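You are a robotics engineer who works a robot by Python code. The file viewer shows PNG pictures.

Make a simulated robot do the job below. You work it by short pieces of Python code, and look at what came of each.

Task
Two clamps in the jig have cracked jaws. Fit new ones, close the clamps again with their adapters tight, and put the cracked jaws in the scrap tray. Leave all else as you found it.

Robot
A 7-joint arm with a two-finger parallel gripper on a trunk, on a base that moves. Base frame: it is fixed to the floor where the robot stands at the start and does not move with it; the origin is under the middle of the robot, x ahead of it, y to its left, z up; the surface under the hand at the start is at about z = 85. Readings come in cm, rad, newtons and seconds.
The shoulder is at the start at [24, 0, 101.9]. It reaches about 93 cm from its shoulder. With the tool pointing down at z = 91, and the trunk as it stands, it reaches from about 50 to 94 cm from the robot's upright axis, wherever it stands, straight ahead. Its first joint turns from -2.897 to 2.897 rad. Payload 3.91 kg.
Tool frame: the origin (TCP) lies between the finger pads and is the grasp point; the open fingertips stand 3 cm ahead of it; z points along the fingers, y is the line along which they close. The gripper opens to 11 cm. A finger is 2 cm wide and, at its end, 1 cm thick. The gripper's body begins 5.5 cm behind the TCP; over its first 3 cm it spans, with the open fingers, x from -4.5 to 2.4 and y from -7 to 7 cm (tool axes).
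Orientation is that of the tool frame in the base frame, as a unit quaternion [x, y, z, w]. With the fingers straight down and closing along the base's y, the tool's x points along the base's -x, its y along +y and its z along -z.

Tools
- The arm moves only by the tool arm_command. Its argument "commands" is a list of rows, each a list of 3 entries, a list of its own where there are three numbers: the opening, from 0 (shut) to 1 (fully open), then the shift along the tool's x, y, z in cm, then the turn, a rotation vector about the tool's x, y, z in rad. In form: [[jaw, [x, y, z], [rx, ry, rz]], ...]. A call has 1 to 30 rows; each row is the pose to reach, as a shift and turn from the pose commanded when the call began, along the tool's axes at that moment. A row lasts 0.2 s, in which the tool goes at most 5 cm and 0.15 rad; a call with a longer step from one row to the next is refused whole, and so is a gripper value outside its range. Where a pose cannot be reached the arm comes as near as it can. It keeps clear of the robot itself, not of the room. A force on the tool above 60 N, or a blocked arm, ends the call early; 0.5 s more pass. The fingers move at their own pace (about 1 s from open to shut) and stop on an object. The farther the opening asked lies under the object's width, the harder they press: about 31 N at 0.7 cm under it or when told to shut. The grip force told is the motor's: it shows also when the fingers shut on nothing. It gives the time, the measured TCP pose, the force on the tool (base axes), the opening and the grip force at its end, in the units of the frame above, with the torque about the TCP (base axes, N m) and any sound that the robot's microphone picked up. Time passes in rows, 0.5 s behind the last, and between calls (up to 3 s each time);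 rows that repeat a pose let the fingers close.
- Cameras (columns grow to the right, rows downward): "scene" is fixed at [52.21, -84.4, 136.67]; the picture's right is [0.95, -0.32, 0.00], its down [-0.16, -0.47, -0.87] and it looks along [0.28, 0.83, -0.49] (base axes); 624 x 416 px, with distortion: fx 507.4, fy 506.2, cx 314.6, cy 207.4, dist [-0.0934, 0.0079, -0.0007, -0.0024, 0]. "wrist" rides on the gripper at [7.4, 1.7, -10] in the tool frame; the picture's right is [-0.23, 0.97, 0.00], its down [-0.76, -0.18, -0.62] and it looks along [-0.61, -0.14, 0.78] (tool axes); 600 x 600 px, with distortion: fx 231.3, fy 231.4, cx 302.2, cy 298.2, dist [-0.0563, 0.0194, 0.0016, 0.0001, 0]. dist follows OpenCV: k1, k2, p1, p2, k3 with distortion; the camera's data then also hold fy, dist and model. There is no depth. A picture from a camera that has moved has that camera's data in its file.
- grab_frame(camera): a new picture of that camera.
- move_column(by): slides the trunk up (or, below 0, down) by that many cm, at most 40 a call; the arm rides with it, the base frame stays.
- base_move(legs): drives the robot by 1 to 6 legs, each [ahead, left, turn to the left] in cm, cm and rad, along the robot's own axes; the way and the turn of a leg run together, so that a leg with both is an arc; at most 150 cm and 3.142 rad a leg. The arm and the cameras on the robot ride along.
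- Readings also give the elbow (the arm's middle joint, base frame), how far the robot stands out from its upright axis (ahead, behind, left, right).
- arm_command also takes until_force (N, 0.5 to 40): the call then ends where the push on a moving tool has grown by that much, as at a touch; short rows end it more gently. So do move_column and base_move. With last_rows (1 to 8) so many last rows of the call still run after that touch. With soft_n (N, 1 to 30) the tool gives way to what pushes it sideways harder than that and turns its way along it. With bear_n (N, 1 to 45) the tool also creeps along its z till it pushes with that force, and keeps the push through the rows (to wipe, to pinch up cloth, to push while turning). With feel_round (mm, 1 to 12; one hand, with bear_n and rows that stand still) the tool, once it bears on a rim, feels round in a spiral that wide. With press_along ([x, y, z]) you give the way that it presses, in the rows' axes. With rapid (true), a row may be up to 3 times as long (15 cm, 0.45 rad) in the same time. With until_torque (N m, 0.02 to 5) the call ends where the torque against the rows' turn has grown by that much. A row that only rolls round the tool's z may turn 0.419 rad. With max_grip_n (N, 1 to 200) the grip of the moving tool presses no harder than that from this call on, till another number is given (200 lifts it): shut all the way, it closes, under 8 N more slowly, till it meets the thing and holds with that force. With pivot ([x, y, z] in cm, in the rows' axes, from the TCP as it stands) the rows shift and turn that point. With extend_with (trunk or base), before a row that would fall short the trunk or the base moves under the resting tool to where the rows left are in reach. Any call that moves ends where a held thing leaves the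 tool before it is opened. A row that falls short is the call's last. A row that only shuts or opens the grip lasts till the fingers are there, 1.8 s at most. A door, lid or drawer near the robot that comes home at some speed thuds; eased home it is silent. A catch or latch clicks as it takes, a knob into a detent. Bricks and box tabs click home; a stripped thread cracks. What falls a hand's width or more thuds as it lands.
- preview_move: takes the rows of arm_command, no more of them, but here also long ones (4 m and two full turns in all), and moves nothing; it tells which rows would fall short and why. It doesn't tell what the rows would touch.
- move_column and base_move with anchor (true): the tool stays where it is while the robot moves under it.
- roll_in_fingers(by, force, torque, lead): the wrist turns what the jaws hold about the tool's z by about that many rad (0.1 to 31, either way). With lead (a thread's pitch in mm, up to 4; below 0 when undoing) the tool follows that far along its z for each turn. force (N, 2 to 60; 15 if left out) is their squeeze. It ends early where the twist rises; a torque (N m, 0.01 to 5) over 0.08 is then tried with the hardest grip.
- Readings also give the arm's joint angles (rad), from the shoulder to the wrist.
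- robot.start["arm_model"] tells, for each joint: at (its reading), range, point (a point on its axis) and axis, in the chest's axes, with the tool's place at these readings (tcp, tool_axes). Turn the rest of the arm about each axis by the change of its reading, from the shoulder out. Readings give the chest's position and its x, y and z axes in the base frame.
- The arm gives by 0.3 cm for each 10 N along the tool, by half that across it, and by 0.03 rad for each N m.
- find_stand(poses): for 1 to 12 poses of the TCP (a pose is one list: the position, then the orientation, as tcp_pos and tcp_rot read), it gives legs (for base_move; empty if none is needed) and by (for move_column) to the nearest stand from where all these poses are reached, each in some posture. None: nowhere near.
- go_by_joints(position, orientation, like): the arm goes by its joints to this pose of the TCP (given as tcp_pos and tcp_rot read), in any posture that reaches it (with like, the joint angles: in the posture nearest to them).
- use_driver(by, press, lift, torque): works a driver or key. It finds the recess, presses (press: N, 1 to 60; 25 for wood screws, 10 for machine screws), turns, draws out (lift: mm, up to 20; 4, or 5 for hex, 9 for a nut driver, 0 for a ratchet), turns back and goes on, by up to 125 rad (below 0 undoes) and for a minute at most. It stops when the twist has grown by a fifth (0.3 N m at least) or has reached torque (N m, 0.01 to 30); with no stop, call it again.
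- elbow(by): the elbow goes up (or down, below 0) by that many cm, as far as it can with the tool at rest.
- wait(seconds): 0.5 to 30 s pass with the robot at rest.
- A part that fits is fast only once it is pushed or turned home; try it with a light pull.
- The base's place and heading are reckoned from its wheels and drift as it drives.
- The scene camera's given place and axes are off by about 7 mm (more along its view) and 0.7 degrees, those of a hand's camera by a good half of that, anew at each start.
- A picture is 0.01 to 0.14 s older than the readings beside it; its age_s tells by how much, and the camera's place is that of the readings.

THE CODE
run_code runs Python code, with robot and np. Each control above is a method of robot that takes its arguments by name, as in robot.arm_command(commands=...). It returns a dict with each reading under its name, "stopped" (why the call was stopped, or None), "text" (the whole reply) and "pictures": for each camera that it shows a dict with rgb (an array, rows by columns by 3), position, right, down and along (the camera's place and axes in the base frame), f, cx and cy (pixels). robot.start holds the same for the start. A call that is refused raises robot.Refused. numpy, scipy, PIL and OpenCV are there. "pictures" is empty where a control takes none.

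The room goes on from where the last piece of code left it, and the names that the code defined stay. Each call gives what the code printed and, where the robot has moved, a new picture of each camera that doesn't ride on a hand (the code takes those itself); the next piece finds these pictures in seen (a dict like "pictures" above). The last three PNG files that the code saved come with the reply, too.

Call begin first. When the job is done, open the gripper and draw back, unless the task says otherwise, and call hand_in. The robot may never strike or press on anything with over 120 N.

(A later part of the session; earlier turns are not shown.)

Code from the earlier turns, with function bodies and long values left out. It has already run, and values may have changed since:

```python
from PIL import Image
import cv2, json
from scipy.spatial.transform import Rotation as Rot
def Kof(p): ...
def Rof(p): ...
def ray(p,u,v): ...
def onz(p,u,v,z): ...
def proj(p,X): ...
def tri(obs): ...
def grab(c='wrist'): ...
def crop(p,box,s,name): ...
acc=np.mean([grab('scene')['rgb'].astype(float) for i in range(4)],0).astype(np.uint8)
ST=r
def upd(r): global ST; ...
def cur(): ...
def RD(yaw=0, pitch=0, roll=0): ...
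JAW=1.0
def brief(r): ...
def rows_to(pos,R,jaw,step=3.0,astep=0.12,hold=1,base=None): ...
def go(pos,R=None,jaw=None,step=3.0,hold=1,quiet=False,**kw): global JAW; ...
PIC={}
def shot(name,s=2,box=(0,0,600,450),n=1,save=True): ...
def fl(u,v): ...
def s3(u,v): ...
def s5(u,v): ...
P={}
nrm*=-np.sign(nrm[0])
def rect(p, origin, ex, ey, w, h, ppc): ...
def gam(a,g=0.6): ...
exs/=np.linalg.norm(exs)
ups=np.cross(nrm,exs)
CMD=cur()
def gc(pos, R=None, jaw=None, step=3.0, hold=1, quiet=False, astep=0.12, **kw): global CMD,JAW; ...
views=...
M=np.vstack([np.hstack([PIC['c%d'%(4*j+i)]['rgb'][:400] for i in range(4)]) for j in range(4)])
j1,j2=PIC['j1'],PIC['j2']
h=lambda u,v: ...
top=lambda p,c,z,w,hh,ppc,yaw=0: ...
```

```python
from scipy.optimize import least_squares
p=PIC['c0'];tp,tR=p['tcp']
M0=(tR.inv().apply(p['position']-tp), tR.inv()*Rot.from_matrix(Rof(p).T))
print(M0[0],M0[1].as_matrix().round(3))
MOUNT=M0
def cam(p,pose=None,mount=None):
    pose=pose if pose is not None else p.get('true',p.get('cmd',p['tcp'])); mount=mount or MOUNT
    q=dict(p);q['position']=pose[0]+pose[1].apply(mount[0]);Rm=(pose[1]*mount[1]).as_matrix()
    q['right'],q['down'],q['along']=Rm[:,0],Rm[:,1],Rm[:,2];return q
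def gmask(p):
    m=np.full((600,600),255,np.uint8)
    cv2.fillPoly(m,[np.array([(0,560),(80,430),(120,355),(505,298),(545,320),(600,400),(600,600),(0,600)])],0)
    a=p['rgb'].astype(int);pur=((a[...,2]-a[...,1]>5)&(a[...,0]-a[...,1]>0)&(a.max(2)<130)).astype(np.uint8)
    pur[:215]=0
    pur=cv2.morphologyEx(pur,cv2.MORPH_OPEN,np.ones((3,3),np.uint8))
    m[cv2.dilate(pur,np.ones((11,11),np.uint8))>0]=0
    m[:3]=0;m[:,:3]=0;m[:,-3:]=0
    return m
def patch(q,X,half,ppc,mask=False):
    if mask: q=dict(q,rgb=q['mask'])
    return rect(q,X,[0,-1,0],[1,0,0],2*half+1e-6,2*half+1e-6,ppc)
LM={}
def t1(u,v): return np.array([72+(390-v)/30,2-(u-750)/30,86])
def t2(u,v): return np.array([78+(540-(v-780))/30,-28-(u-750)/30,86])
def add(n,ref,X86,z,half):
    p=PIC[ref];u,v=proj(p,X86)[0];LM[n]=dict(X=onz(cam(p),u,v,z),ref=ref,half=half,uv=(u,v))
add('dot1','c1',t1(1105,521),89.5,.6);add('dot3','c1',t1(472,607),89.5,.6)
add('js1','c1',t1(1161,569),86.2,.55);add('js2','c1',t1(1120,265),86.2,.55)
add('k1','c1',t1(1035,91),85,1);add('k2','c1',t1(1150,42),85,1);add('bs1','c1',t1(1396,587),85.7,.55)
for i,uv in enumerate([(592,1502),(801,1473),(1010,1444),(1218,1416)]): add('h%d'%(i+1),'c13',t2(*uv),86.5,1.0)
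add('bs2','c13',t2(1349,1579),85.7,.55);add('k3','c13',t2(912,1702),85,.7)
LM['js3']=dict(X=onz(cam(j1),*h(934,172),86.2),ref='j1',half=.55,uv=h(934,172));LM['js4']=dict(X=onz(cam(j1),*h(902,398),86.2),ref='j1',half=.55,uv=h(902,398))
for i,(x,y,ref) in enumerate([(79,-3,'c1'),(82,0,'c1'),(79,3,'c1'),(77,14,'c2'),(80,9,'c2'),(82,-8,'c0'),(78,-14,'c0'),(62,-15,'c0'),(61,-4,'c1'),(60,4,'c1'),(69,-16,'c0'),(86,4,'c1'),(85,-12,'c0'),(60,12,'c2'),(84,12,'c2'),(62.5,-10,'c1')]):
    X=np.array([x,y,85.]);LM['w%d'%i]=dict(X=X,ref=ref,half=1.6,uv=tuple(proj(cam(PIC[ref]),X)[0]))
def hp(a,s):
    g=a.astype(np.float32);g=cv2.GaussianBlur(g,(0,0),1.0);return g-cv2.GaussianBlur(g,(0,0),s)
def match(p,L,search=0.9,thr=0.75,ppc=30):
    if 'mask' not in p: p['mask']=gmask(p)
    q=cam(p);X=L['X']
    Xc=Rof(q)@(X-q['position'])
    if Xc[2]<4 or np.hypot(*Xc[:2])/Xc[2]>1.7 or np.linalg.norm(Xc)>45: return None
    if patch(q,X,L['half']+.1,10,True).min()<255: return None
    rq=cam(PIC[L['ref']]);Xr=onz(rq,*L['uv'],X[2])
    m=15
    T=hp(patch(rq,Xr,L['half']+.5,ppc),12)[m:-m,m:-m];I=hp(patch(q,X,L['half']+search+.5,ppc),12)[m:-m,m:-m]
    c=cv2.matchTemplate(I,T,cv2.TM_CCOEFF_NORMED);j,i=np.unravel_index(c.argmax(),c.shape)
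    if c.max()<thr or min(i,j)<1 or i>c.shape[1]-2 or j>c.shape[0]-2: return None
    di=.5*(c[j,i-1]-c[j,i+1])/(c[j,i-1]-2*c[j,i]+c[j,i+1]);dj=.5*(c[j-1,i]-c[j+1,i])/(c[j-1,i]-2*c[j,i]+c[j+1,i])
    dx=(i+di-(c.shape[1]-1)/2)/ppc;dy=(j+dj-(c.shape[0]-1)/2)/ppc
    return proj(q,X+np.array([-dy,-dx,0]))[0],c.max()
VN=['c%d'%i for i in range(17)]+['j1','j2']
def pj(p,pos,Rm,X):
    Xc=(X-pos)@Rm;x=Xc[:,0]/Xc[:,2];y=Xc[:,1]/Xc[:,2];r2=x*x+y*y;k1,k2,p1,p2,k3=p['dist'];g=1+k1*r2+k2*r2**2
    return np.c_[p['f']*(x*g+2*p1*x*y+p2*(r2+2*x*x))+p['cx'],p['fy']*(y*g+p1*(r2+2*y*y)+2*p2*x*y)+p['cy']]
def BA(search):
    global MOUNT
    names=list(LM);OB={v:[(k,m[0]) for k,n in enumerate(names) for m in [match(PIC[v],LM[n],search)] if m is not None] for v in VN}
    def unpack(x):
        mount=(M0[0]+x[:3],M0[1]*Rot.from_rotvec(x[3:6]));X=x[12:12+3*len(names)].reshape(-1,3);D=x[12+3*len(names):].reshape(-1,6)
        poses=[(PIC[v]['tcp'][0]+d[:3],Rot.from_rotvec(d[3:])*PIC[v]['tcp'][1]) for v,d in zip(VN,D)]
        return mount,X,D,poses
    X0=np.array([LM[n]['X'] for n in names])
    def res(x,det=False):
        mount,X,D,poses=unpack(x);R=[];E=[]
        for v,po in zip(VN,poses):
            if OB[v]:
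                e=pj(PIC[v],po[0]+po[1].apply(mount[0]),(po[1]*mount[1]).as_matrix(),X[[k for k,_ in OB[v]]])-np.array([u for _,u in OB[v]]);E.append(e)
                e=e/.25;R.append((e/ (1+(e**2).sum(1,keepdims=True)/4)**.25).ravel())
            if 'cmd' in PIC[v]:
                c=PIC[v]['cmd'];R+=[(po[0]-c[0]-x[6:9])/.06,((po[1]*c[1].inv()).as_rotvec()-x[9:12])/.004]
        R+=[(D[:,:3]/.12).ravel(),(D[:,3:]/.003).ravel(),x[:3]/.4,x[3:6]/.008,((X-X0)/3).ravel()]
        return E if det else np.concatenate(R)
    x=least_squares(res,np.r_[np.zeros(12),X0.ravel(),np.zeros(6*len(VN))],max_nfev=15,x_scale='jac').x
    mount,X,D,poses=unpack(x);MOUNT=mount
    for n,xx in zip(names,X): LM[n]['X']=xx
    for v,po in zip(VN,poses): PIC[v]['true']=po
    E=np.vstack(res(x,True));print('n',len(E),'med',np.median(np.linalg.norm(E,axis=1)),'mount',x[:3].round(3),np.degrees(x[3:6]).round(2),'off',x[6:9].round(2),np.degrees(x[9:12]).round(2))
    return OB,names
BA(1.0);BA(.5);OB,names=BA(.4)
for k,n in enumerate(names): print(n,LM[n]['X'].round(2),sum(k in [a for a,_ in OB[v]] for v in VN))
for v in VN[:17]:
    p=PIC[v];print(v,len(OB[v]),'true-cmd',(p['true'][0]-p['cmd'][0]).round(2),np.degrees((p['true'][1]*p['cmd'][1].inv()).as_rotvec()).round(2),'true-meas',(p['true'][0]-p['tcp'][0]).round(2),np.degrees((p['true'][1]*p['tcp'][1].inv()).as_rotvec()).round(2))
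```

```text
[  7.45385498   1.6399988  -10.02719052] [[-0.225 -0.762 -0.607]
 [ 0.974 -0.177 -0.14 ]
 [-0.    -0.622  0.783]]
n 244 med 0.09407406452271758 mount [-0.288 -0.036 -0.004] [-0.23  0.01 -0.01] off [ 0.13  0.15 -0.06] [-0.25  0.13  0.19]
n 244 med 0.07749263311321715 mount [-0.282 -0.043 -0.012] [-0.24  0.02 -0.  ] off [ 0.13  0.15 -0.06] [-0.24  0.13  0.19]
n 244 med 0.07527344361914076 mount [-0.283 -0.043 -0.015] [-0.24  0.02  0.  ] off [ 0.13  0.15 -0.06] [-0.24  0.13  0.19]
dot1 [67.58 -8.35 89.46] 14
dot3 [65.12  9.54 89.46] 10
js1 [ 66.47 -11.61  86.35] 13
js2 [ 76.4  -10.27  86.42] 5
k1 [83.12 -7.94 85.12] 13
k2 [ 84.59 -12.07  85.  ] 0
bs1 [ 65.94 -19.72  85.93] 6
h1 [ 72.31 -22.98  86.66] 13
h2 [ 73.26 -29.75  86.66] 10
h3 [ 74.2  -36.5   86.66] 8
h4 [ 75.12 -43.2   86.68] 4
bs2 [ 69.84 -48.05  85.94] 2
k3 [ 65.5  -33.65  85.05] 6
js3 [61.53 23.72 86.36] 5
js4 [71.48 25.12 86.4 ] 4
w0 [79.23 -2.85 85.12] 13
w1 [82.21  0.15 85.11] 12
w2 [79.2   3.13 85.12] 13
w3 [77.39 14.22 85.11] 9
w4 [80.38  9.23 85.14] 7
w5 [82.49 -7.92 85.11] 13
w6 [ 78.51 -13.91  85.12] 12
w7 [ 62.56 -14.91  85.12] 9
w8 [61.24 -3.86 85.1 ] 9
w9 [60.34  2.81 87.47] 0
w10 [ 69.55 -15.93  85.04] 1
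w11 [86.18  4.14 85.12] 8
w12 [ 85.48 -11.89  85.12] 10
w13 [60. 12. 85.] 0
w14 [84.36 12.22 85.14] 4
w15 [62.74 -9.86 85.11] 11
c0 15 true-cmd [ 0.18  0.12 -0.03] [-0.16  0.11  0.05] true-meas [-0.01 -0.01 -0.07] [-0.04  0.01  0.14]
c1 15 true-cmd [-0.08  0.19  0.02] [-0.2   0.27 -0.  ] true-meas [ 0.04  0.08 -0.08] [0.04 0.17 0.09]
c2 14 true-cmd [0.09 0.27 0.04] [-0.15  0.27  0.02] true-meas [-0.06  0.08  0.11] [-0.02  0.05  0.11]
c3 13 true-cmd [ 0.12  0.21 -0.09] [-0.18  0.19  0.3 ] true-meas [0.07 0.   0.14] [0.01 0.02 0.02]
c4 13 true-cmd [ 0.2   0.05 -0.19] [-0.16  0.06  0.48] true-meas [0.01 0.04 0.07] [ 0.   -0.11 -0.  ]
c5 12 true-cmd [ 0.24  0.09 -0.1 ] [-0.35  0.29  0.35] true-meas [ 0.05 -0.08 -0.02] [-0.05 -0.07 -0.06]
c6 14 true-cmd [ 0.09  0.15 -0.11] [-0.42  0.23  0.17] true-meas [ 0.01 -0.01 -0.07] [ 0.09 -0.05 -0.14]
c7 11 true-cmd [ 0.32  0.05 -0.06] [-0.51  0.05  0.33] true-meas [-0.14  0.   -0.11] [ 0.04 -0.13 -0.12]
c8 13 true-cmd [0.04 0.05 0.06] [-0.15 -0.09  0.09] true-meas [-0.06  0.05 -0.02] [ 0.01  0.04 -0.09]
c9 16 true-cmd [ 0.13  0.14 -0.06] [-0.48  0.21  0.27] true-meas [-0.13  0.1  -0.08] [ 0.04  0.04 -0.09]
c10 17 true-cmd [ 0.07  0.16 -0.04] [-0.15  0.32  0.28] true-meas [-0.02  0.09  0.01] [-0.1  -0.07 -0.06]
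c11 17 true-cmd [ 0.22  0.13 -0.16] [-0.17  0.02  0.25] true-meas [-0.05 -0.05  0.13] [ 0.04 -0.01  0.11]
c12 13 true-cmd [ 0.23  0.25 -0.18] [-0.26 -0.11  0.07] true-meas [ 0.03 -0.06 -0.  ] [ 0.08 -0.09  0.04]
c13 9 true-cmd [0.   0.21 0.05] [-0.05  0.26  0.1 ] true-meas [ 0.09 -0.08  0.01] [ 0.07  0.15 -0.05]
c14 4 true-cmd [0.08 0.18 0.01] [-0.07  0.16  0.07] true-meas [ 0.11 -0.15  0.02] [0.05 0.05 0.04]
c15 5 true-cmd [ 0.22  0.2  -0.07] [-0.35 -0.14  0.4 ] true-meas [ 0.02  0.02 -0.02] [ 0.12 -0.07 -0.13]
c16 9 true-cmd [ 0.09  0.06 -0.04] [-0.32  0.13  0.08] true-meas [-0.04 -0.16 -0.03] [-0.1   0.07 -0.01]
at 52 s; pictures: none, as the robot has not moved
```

```python
for n in ['k2','w9','w10','w13']: LM.pop(n)
def localize(p,verbose=True,skip=()):
    p.pop('true',None);p['true']=p['tcp'];base=p['tcp']
    for search in (.8,.35):
        ob=[(LM[n]['X'],m[0],n) for n in LM if n not in skip for m in [match(p,LM[n],search)] if m is not None]
        if len(ob)<2: print('few landmarks',len(ob));return p
        X=np.array([o[0] for o in ob]);U=np.array([o[1] for o in ob])
        def f(d,det=False):
            po=(base[0]+d[:3],Rot.from_rotvec(d[3:])*base[1])
            e=pj(p,po[0]+po[1].apply(MOUNT[0]),(po[1]*MOUNT[1]).as_matrix(),X)-U
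            if det: return e
            e=e/.15
            return np.r_[(e/(1+(e**2).sum(1,keepdims=True)/4)**.35).ravel(),d[:3]/.09,d[3:]/.0018]
        s=least_squares(f,np.zeros(6));d=s.x
        p['true']=(base[0]+d[:3],Rot.from_rotvec(d[3:])*base[1])
    e=np.linalg.norm(f(d,True),axis=1);p['nlm']=len(ob)
    if verbose: print('loc n',len(ob),'med',np.median(e).round(2),'max',e.max().round(2),'true J',toJ(p['true'][0]).round(2),'ypr',ypr(p['true'][1]).round(2),'d',d[:3].round(2))
    return p
YAW=7.9
EA=np.array([np.cos(np.radians(YAW)),np.sin(np.radians(YAW)),0]);EB=np.array([-EA[1],EA[0],0]);EZ=np.array([0,0,1.])
O=np.array([72.,-6.7,0])
def J(a,b=None,z=None):
    if b is None: a,b,z=a
    return O+a*EA+b*EB+z*EZ
def toJ(X): d=np.array(X)-O;return np.array([d@EA,d@EB,d[2]])
def ypr(R):
    e=(R*Rot.from_quat([0,1,0,0]).inv()).as_euler('ZYX',degrees=True);return np.array([e[0]-YAW,-e[1],e[2]])
def RJ(y=0,p=0,r=0): return RD(YAW+y,p,r)
from PIL import ImageDraw
def grid(img,x0,y0,w,hh,ppc,flipx=True,step=1.0,lines=False):
    im=Image.fromarray(img);d=ImageDraw.Draw(im,'RGBA');W,H=im.size
    for x in np.arange(np.ceil((x0-w/2)/step*2),np.floor((x0+w/2)/step*2)+1)*step/2:
        u=W/2+(-1 if flipx else 1)*(x-x0)*ppc;maj=abs(x/step-round(x/step))<.01
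        d.line([(u,0),(u,14 if maj else 7)],fill=(255,255,0,255))
        if maj:
            d.text((u+2,12),'%g'%x,fill=(255,255,0))
            if lines:d.line([(u,0),(u,H)],fill=(255,255,0,50))
    for y in np.arange(np.ceil((y0-hh/2)/step*2),np.floor((y0+hh/2)/step*2)+1)*step/2:
        v=H/2-(y-y0)*ppc;maj=abs(y/step-round(y/step))<.01
        d.line([(0,v),(14 if maj else 7,v)],fill=(255,255,0,255))
        if maj:
            d.text((16,v-5),'%g'%y,fill=(255,255,0))
            if lines:d.line([(0,v),(W,v)],fill=(255,255,0,50))
    return np.array(im)
def tv(p,a,b,z,w=6,hh=9,ppc=80,g=.55,lines=True):
    if isinstance(p,str): p=PIC[p]
    return grid(gam(rect(cam(p),J(a,b,z),-EB,EA,w,hh,ppc),g),b,a,w,hh,ppc,lines=lines)
def sv(p,a,b,z,w=9,hh=7,ppc=80,g=.55,lines=True):
    # plane b=const, a to the right
    if isinstance(p,str): p=PIC[p]
    return grid(gam(rect(cam(p),J(a,b,z),EA,EZ,w,hh,ppc),g),a,z,w,hh,ppc,flipx=False,lines=lines)
def fv(p,a,b,z,w=7,hh=7,ppc=80,g=.55,lines=True):
    if isinstance(p,str): p=PIC[p]
    return grid(gam(rect(cam(p),J(a,b,z),-EB,EZ,w,hh,ppc),g),b,z,w,hh,ppc,lines=lines)
def sav(name,*rows):
    Rw=[np.hstack(r) if isinstance(r,(list,tuple)) else r for r in rows];W=max(r.shape[1] for r in Rw)
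    Image.fromarray(np.vstack([np.pad(r,((0,0),(0,W-r.shape[1]),(0,0))) for r in Rw])).save(name+'.png')
for n in LM:
    if n[0]!='w': print(n,toJ(LM[n]['X']).round(2))
sav('a',[tv(v,-1.5,0,89.5) for v in ['c0','c1','c6']],[tv(v,-1.5,0,89.5) for v in ['c5','c12','c8']])
```

```text
dot1 [-4.61 -1.03 89.46]
dot3 [-4.58 17.03 89.46]
js1 [-6.15 -4.11 86.35]
js2 [ 3.87 -4.14 86.42]
k1 [10.84 -2.76 85.12]
bs1 [ -7.79 -12.06  85.93]
h1 [ -1.93 -16.16  86.66]
h2 [ -1.92 -23.    86.66]
h3 [ -1.92 -29.82  86.66]
h4 [ -1.92 -36.58  86.68]
bs2 [ -7.82 -40.67  85.94]
k3 [-10.14 -25.8   85.05]
js3 [-6.19 31.57 86.36]
js4 [ 3.85 31.59 86.4 ]
at 52 s; pictures: a.png
```

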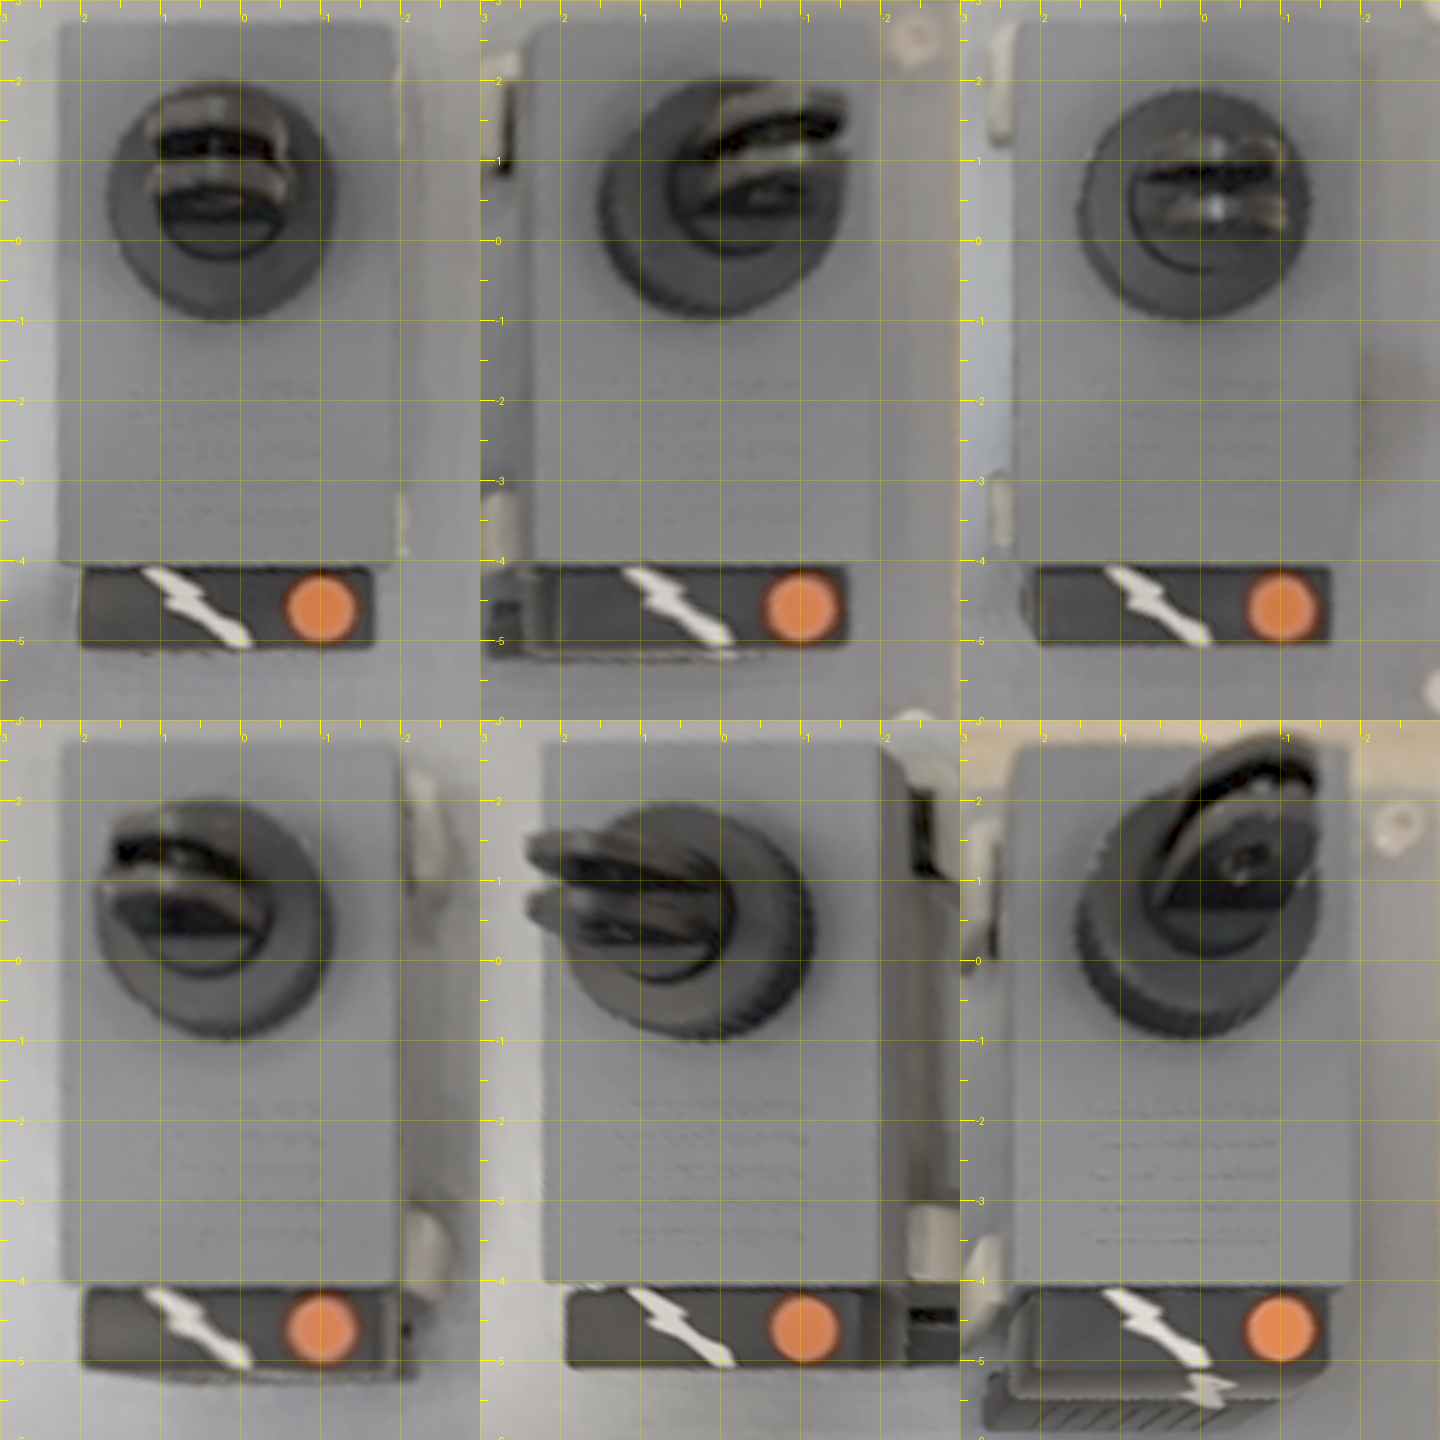

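```python
O=J(0.4,0.18,0)
def look(name,n=2,v=True,skip=()):
    p=shot(name,save=False,n=n);p['cmd']=CMD;return localize(p,v,skip)
def gj(a,b,z,y=0,p=0,r=0,**kw): return gc(J(a,b,z),RJ(y,p,r),**kw)
gj(0,-12,103,60,10,quiet=True)
print(robot.preview_move(commands=rows_to(J(0,0,98.5),RJ(90,45),1,base=CMD))['text'])
r=gj(0,0,98.5,90,45,hold=2);print(r['joint angles'])
look('s1')
sav('a',[sv('s1',-1.5,0,90,ppc=90),sv('s1',-1.5,-2.12,88.5,ppc=90)],[sv('s1',-1.5,-1.4,90,ppc=90),sv('s1',-1.5,-1.8,88.5,ppc=90)])
crop(PIC['s1'],(0,0,600,400),2,'b.png')
```

```text
every row is in reach
t 57.0 p [72.44 -6.27 98.63] ypr [ 97.7 -44.8  -0. ] F [-0.6, 0.7, 0.5] T [-0.02, 0.0, 0.01] w 11.01 gf 0.0 stop None {}
[-0.942, 2.155, 1.611, 2.047, -1.77, -2.002, -2.7]
loc n 12 med 0.14 max 0.78 true J [ 0.13  0.18 98.64] ypr [ 8.995e+01  4.488e+01 -3.000e-02] d [0.03 0.   0.01]
at 57 s; pictures: scene, a.png, b.png
```

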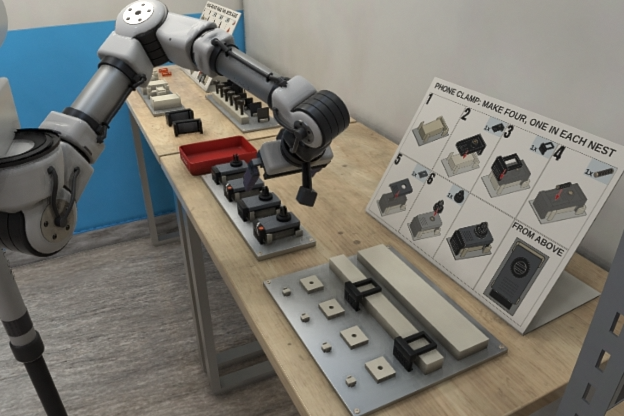

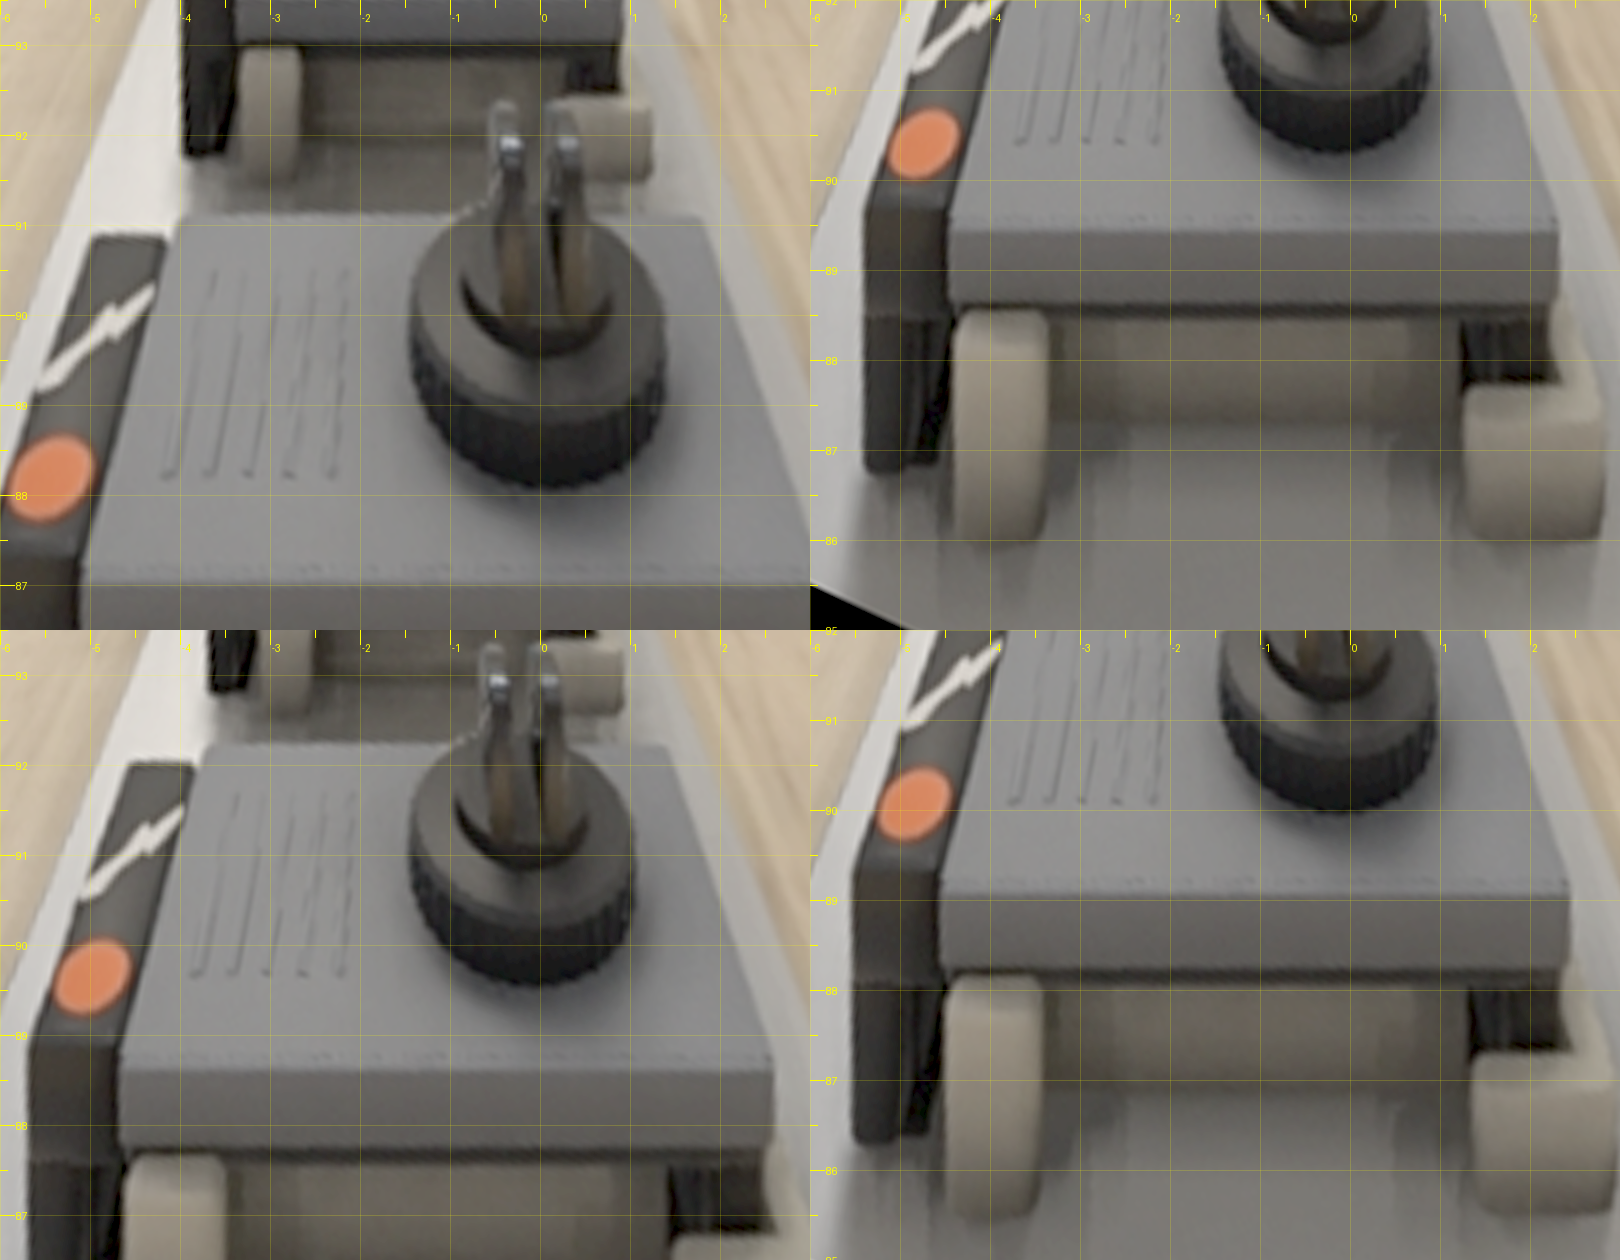

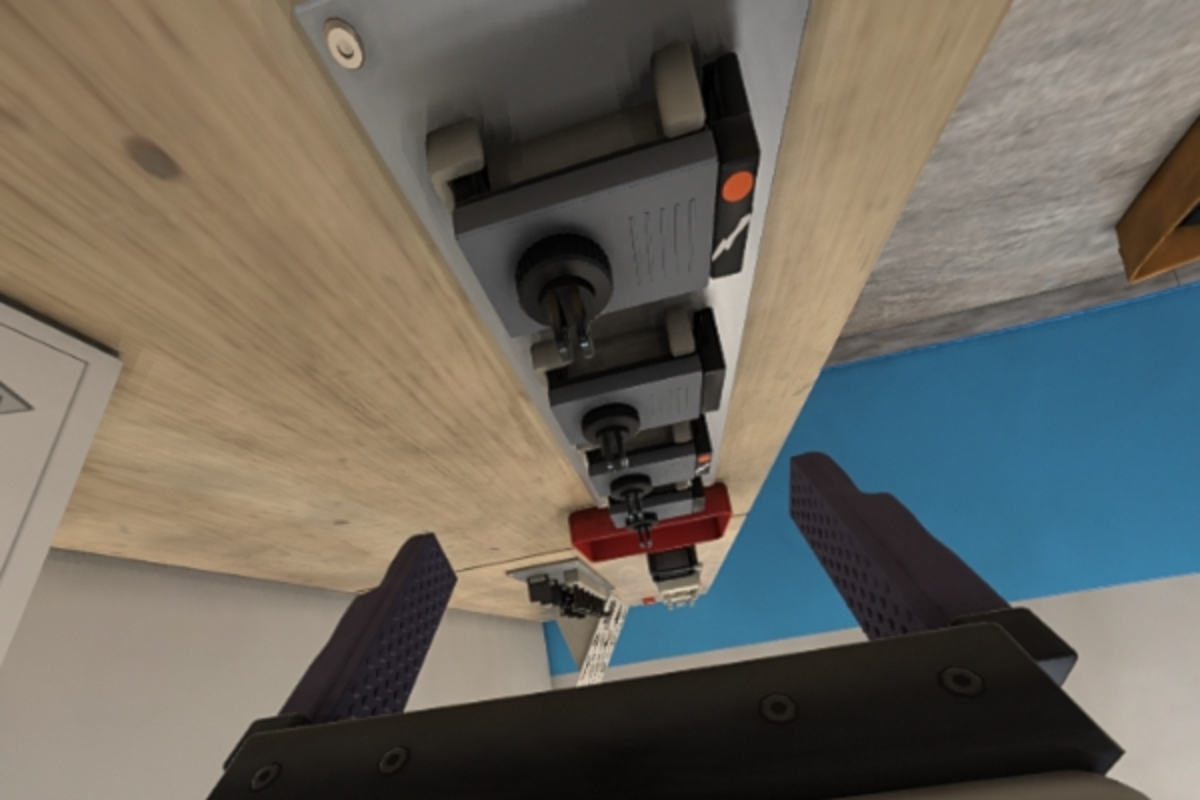

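```python
np.set_printoptions(suppress=True)
gj(0,-8,103,45,10,quiet=True)
gj(3,-14,101,-45,10,quiet=True)
print(robot.preview_move(commands=rows_to(J(4,-24,96),RJ(-90,45),1,base=CMD))['text'])
r=gj(4,-24,96,-90,45,hold=2);print(r['joint angles'])
look('s2')
r=gj(-4,-17,94.5,-90,45,hold=2);look('s3')
gj(4,-22,100,-30,10,quiet=True)
gj(11,-24.5,94.5,0,0,hold=2);look('t2')
gj(11,-38,94.5,0,0,hold=2);look('t4')
gj(2,-22,93.5,0,0,hold=2);look('t0')
sav('a',[tv('t2',5.5,-23.2,88.4,hh=7),tv('t4',5.5,-36.8,88.4,hh=7),tv('t0',-5,-23.2,86.6,hh=7)],[sv('s2',5.5,-21.4,87.5,hh=6),sv('s3',-4.5,-16.3,87,hh=6)])
crop(PIC['s2'],(100,0,500,300),3,'b.png');crop(PIC['s3'],(100,0,500,300),3,'c.png')
```

```text
every row is in reach
t 64.9 p [ 79.87 -29.65  96.25] ypr [-81.3 -45.4  -0.5] F [-0.1, 0.3, 0.5] T [-0.01, 0.01, -0.02] w 11.01 gf 0.0 stop None {}
[-0.857, 1.269, 1.114, 1.969, -1.745, -1.365, 0.361]
loc n 4 med 0.09 max 0.12 true J [  4.08 -24.03  96.16] ypr [-89.3   45.29  -0.4 ] d [-0.15 -0.06 -0.09]
t 66.0 p [ 75.98 -27.2   95.43] ypr [-81.6 -45.3   0.1] F [0.2, 0.1, 1.1] T [0.0, -0.04, 0.02] w 11.01 gf 0.1 stop stopped in row 3: the arm was blocked; the commanded pose is now the measured one {}
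loc n 5 med 0.05 max 0.16 true J [  0.66 -21.3   95.62] ypr [-89.54  45.28   0.16] d [-0.03 -0.27  0.19]
t 70.0 p [ 86.76 -29.51  94.52] ypr [ 7.6 -0.   0.5] F [0.4, -0.2, 1.1] T [0.01, -0.06, 0.02] w 11.01 gf 0.1 stop None {}
few landmarks 1
t 71.6 p [ 88.56 -42.83  94.52] ypr [7.8 0.1 0.1] F [0.6, 0.4, 0.3] T [-0.01, 0.01, 0.01] w 11.01 gf 0.2 stop None {}
few landmarks 0
t 73.6 p [ 77.54 -28.05  93.54] ypr [ 7.6 -0.   0.1] F [0.7, 0.4, -0.1] T [-0.01, 0.02, 0.0] w 11.01 gf 0.0 stop None {}
loc n 6 med 0.09 max 0.19 true J [  2.11 -22.21  93.56] ypr [-0.25 -0.    0.07] d [-0.02 -0.13  0.02]
at 74 s; pictures: scene, a.png, b.png, c.png
```

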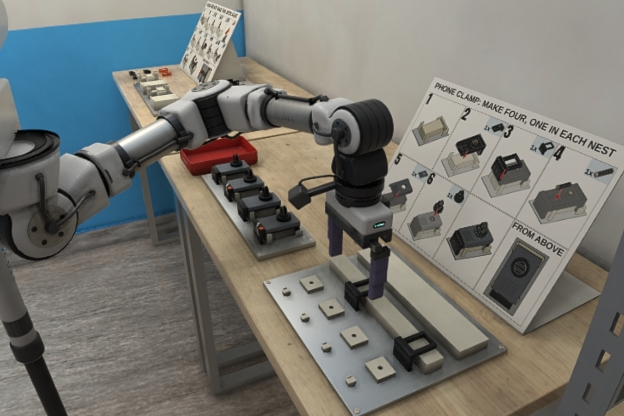

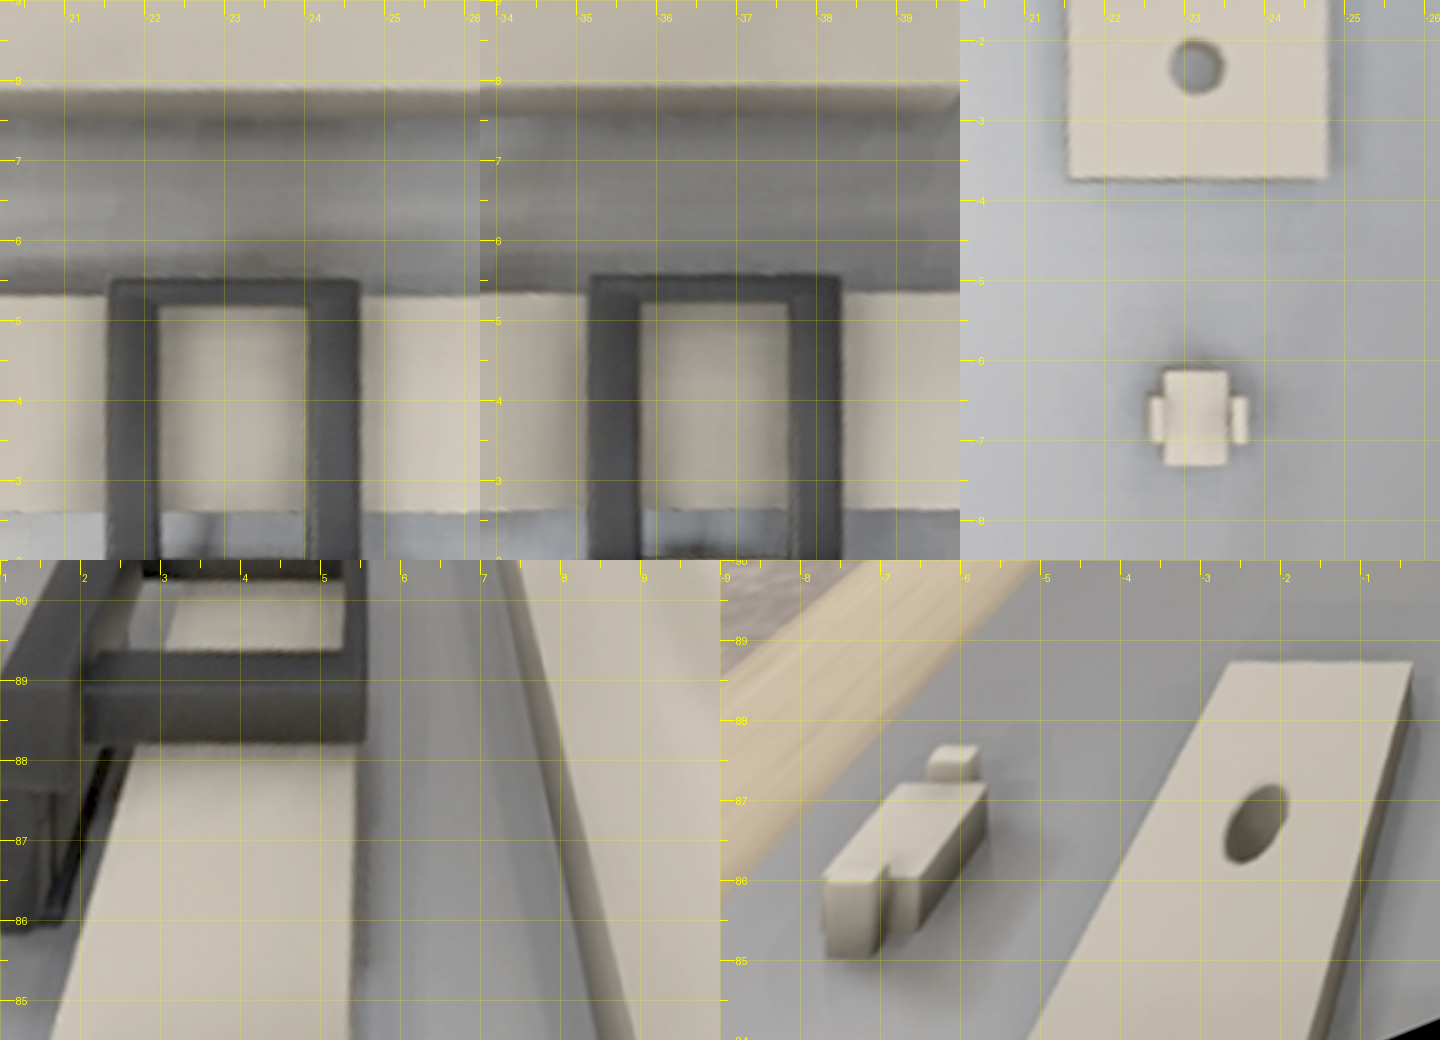

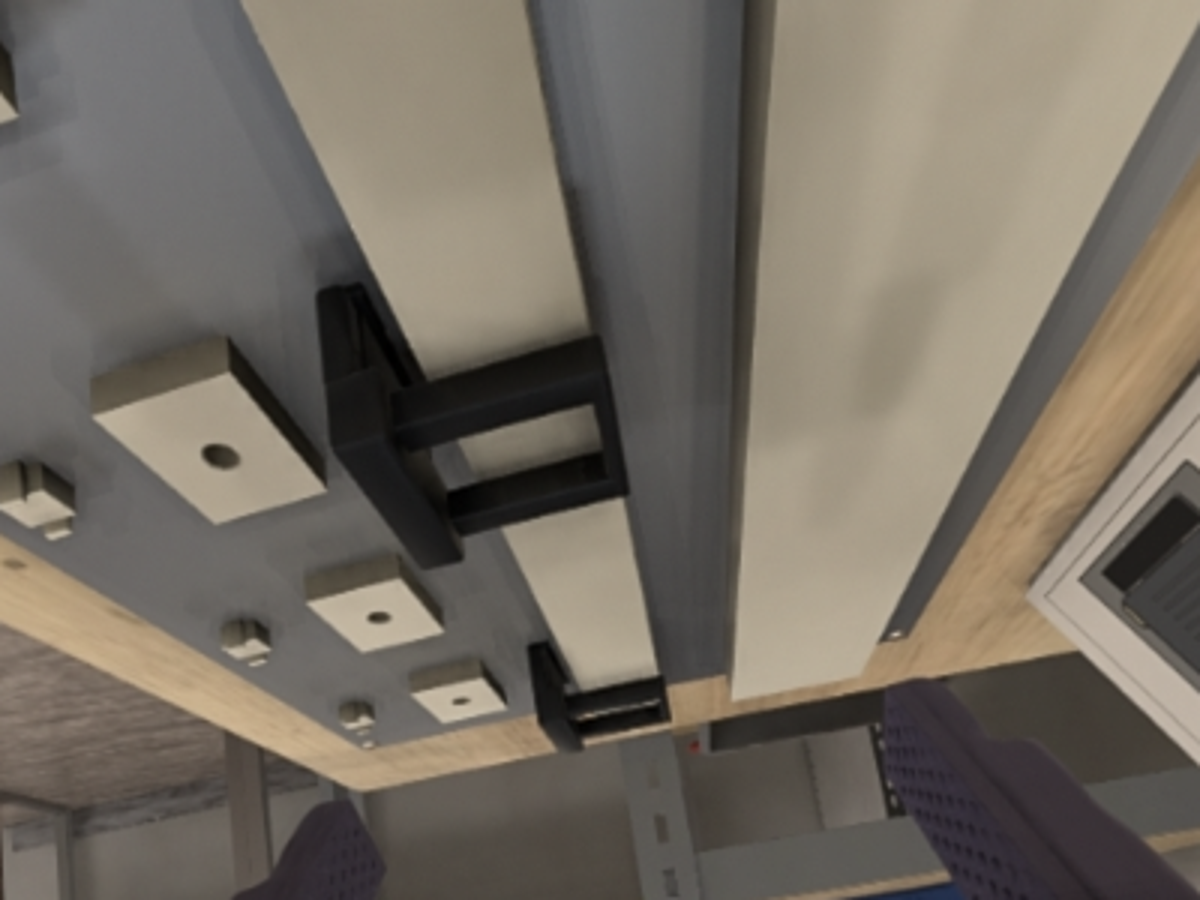

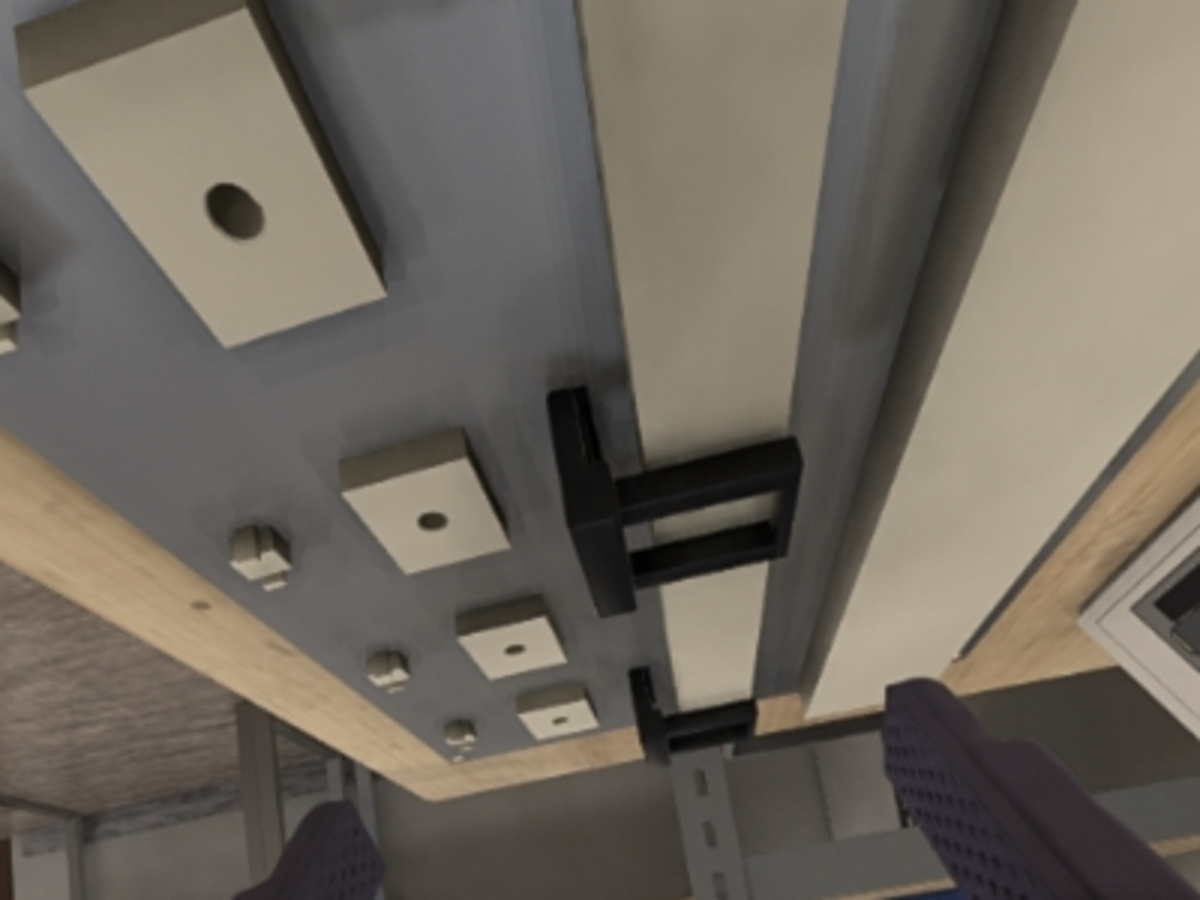

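```python
class Halt(Exception): pass
_gc=gc
def gc(*a,ok=False,**k):
    r=_gc(*a,**k)
    if r['stopped'] and not ok:
        print(r['text']);raise Halt(r['stopped'])
    return r
print(ST['text'])
gj(4,-15,100,quiet=True)
gj(5,-1,97,hold=2);look('k1')
gj(5,17,97,hold=2);look('k3')
sav('a',[tv('k1',-1.5,0,89.45),tv('c0',-1.5,0,89.45),tv('k3',-1.5,18.06,89.45)])
acc2=np.mean([grab('scene')['rgb'].astype(float) for i in range(3)],0)
sav('b',cv2.resize(np.clip(np.abs(acc2-acc)*4,0,255).astype(np.uint8),None,fx=2,fy=2))
sav('c',[tv('t2',3,-23.2,88.6,hh=7,ppc=110),tv('t4',3,-36.8,88.6,hh=7,ppc=110)],[sv('s2',3,-21.55,87.5,w=6,hh=5,ppc=110),sv('s2',3,-21.3,87.5,w=6,hh=5,ppc=110)])
```

```text
time: 73.6
tcp_pos: [77.54, -28.05, 93.54]
tcp_rot: [-0.066, 0.998, 0.001, 0.0]
contact_force: [0.7, 0.4, -0.1]
mean force: [-0.7, -0.01, -0.19]
torque: [-0.01, 0.02, 0.0]
grip_width: 11.01
gripper_force: 0.0
joint angles: [-0.667, 1.73, 1.363, 1.878, -1.785, -1.721, -1.377]
elbow: [62.84, 4.37, 108.16]
joints allow a turn about the tool's z of: [4.363, -1.745]
trunk travel left (down, up): [-53.5, 14.8]
robot x, y, heading: [9.01, -14.4, -0.0]
stands out: [73.4, 34.0, 34.0, 34.0]
chest position: [22.83, -14.71, 101.7]
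chest axes: [[1.0, -0.0021, -0.0001], [0.0021, 1.0, 0.0001], [0.0001, -0.0001, 1.0]]
stops so far: 1
t 76.5 p [77.62 -7.08 97.33] ypr [ 7.6 -0.   0.1] F [-0.1, -0.1, 0.6] T [0.0, 0.01, 0.0] w 11.01 gf 0.1 stop None {}
loc n 12 med 0.15 max 0.42 true J [ 5.16 -1.41 97.32] ypr [-0.27 -0.03  0.02] d [ 0.05 -0.08 -0.01]
t 78.1 p [75.09 11.06 97.31] ypr [7.6 0.1 0.1] F [-0.8, -0.2, 1.0] T [-0.02, 0.0, 0.01] w 11.01 gf 0.0 stop None {}
loc n 8 med 0.19 max 0.77 true J [ 5.12 16.92 97.23] ypr [-0.27 -0.02  0.09] d [ 0.03 -0.06 -0.08]
at 78 s; pictures: scene, a.png, b.png, c.png
```

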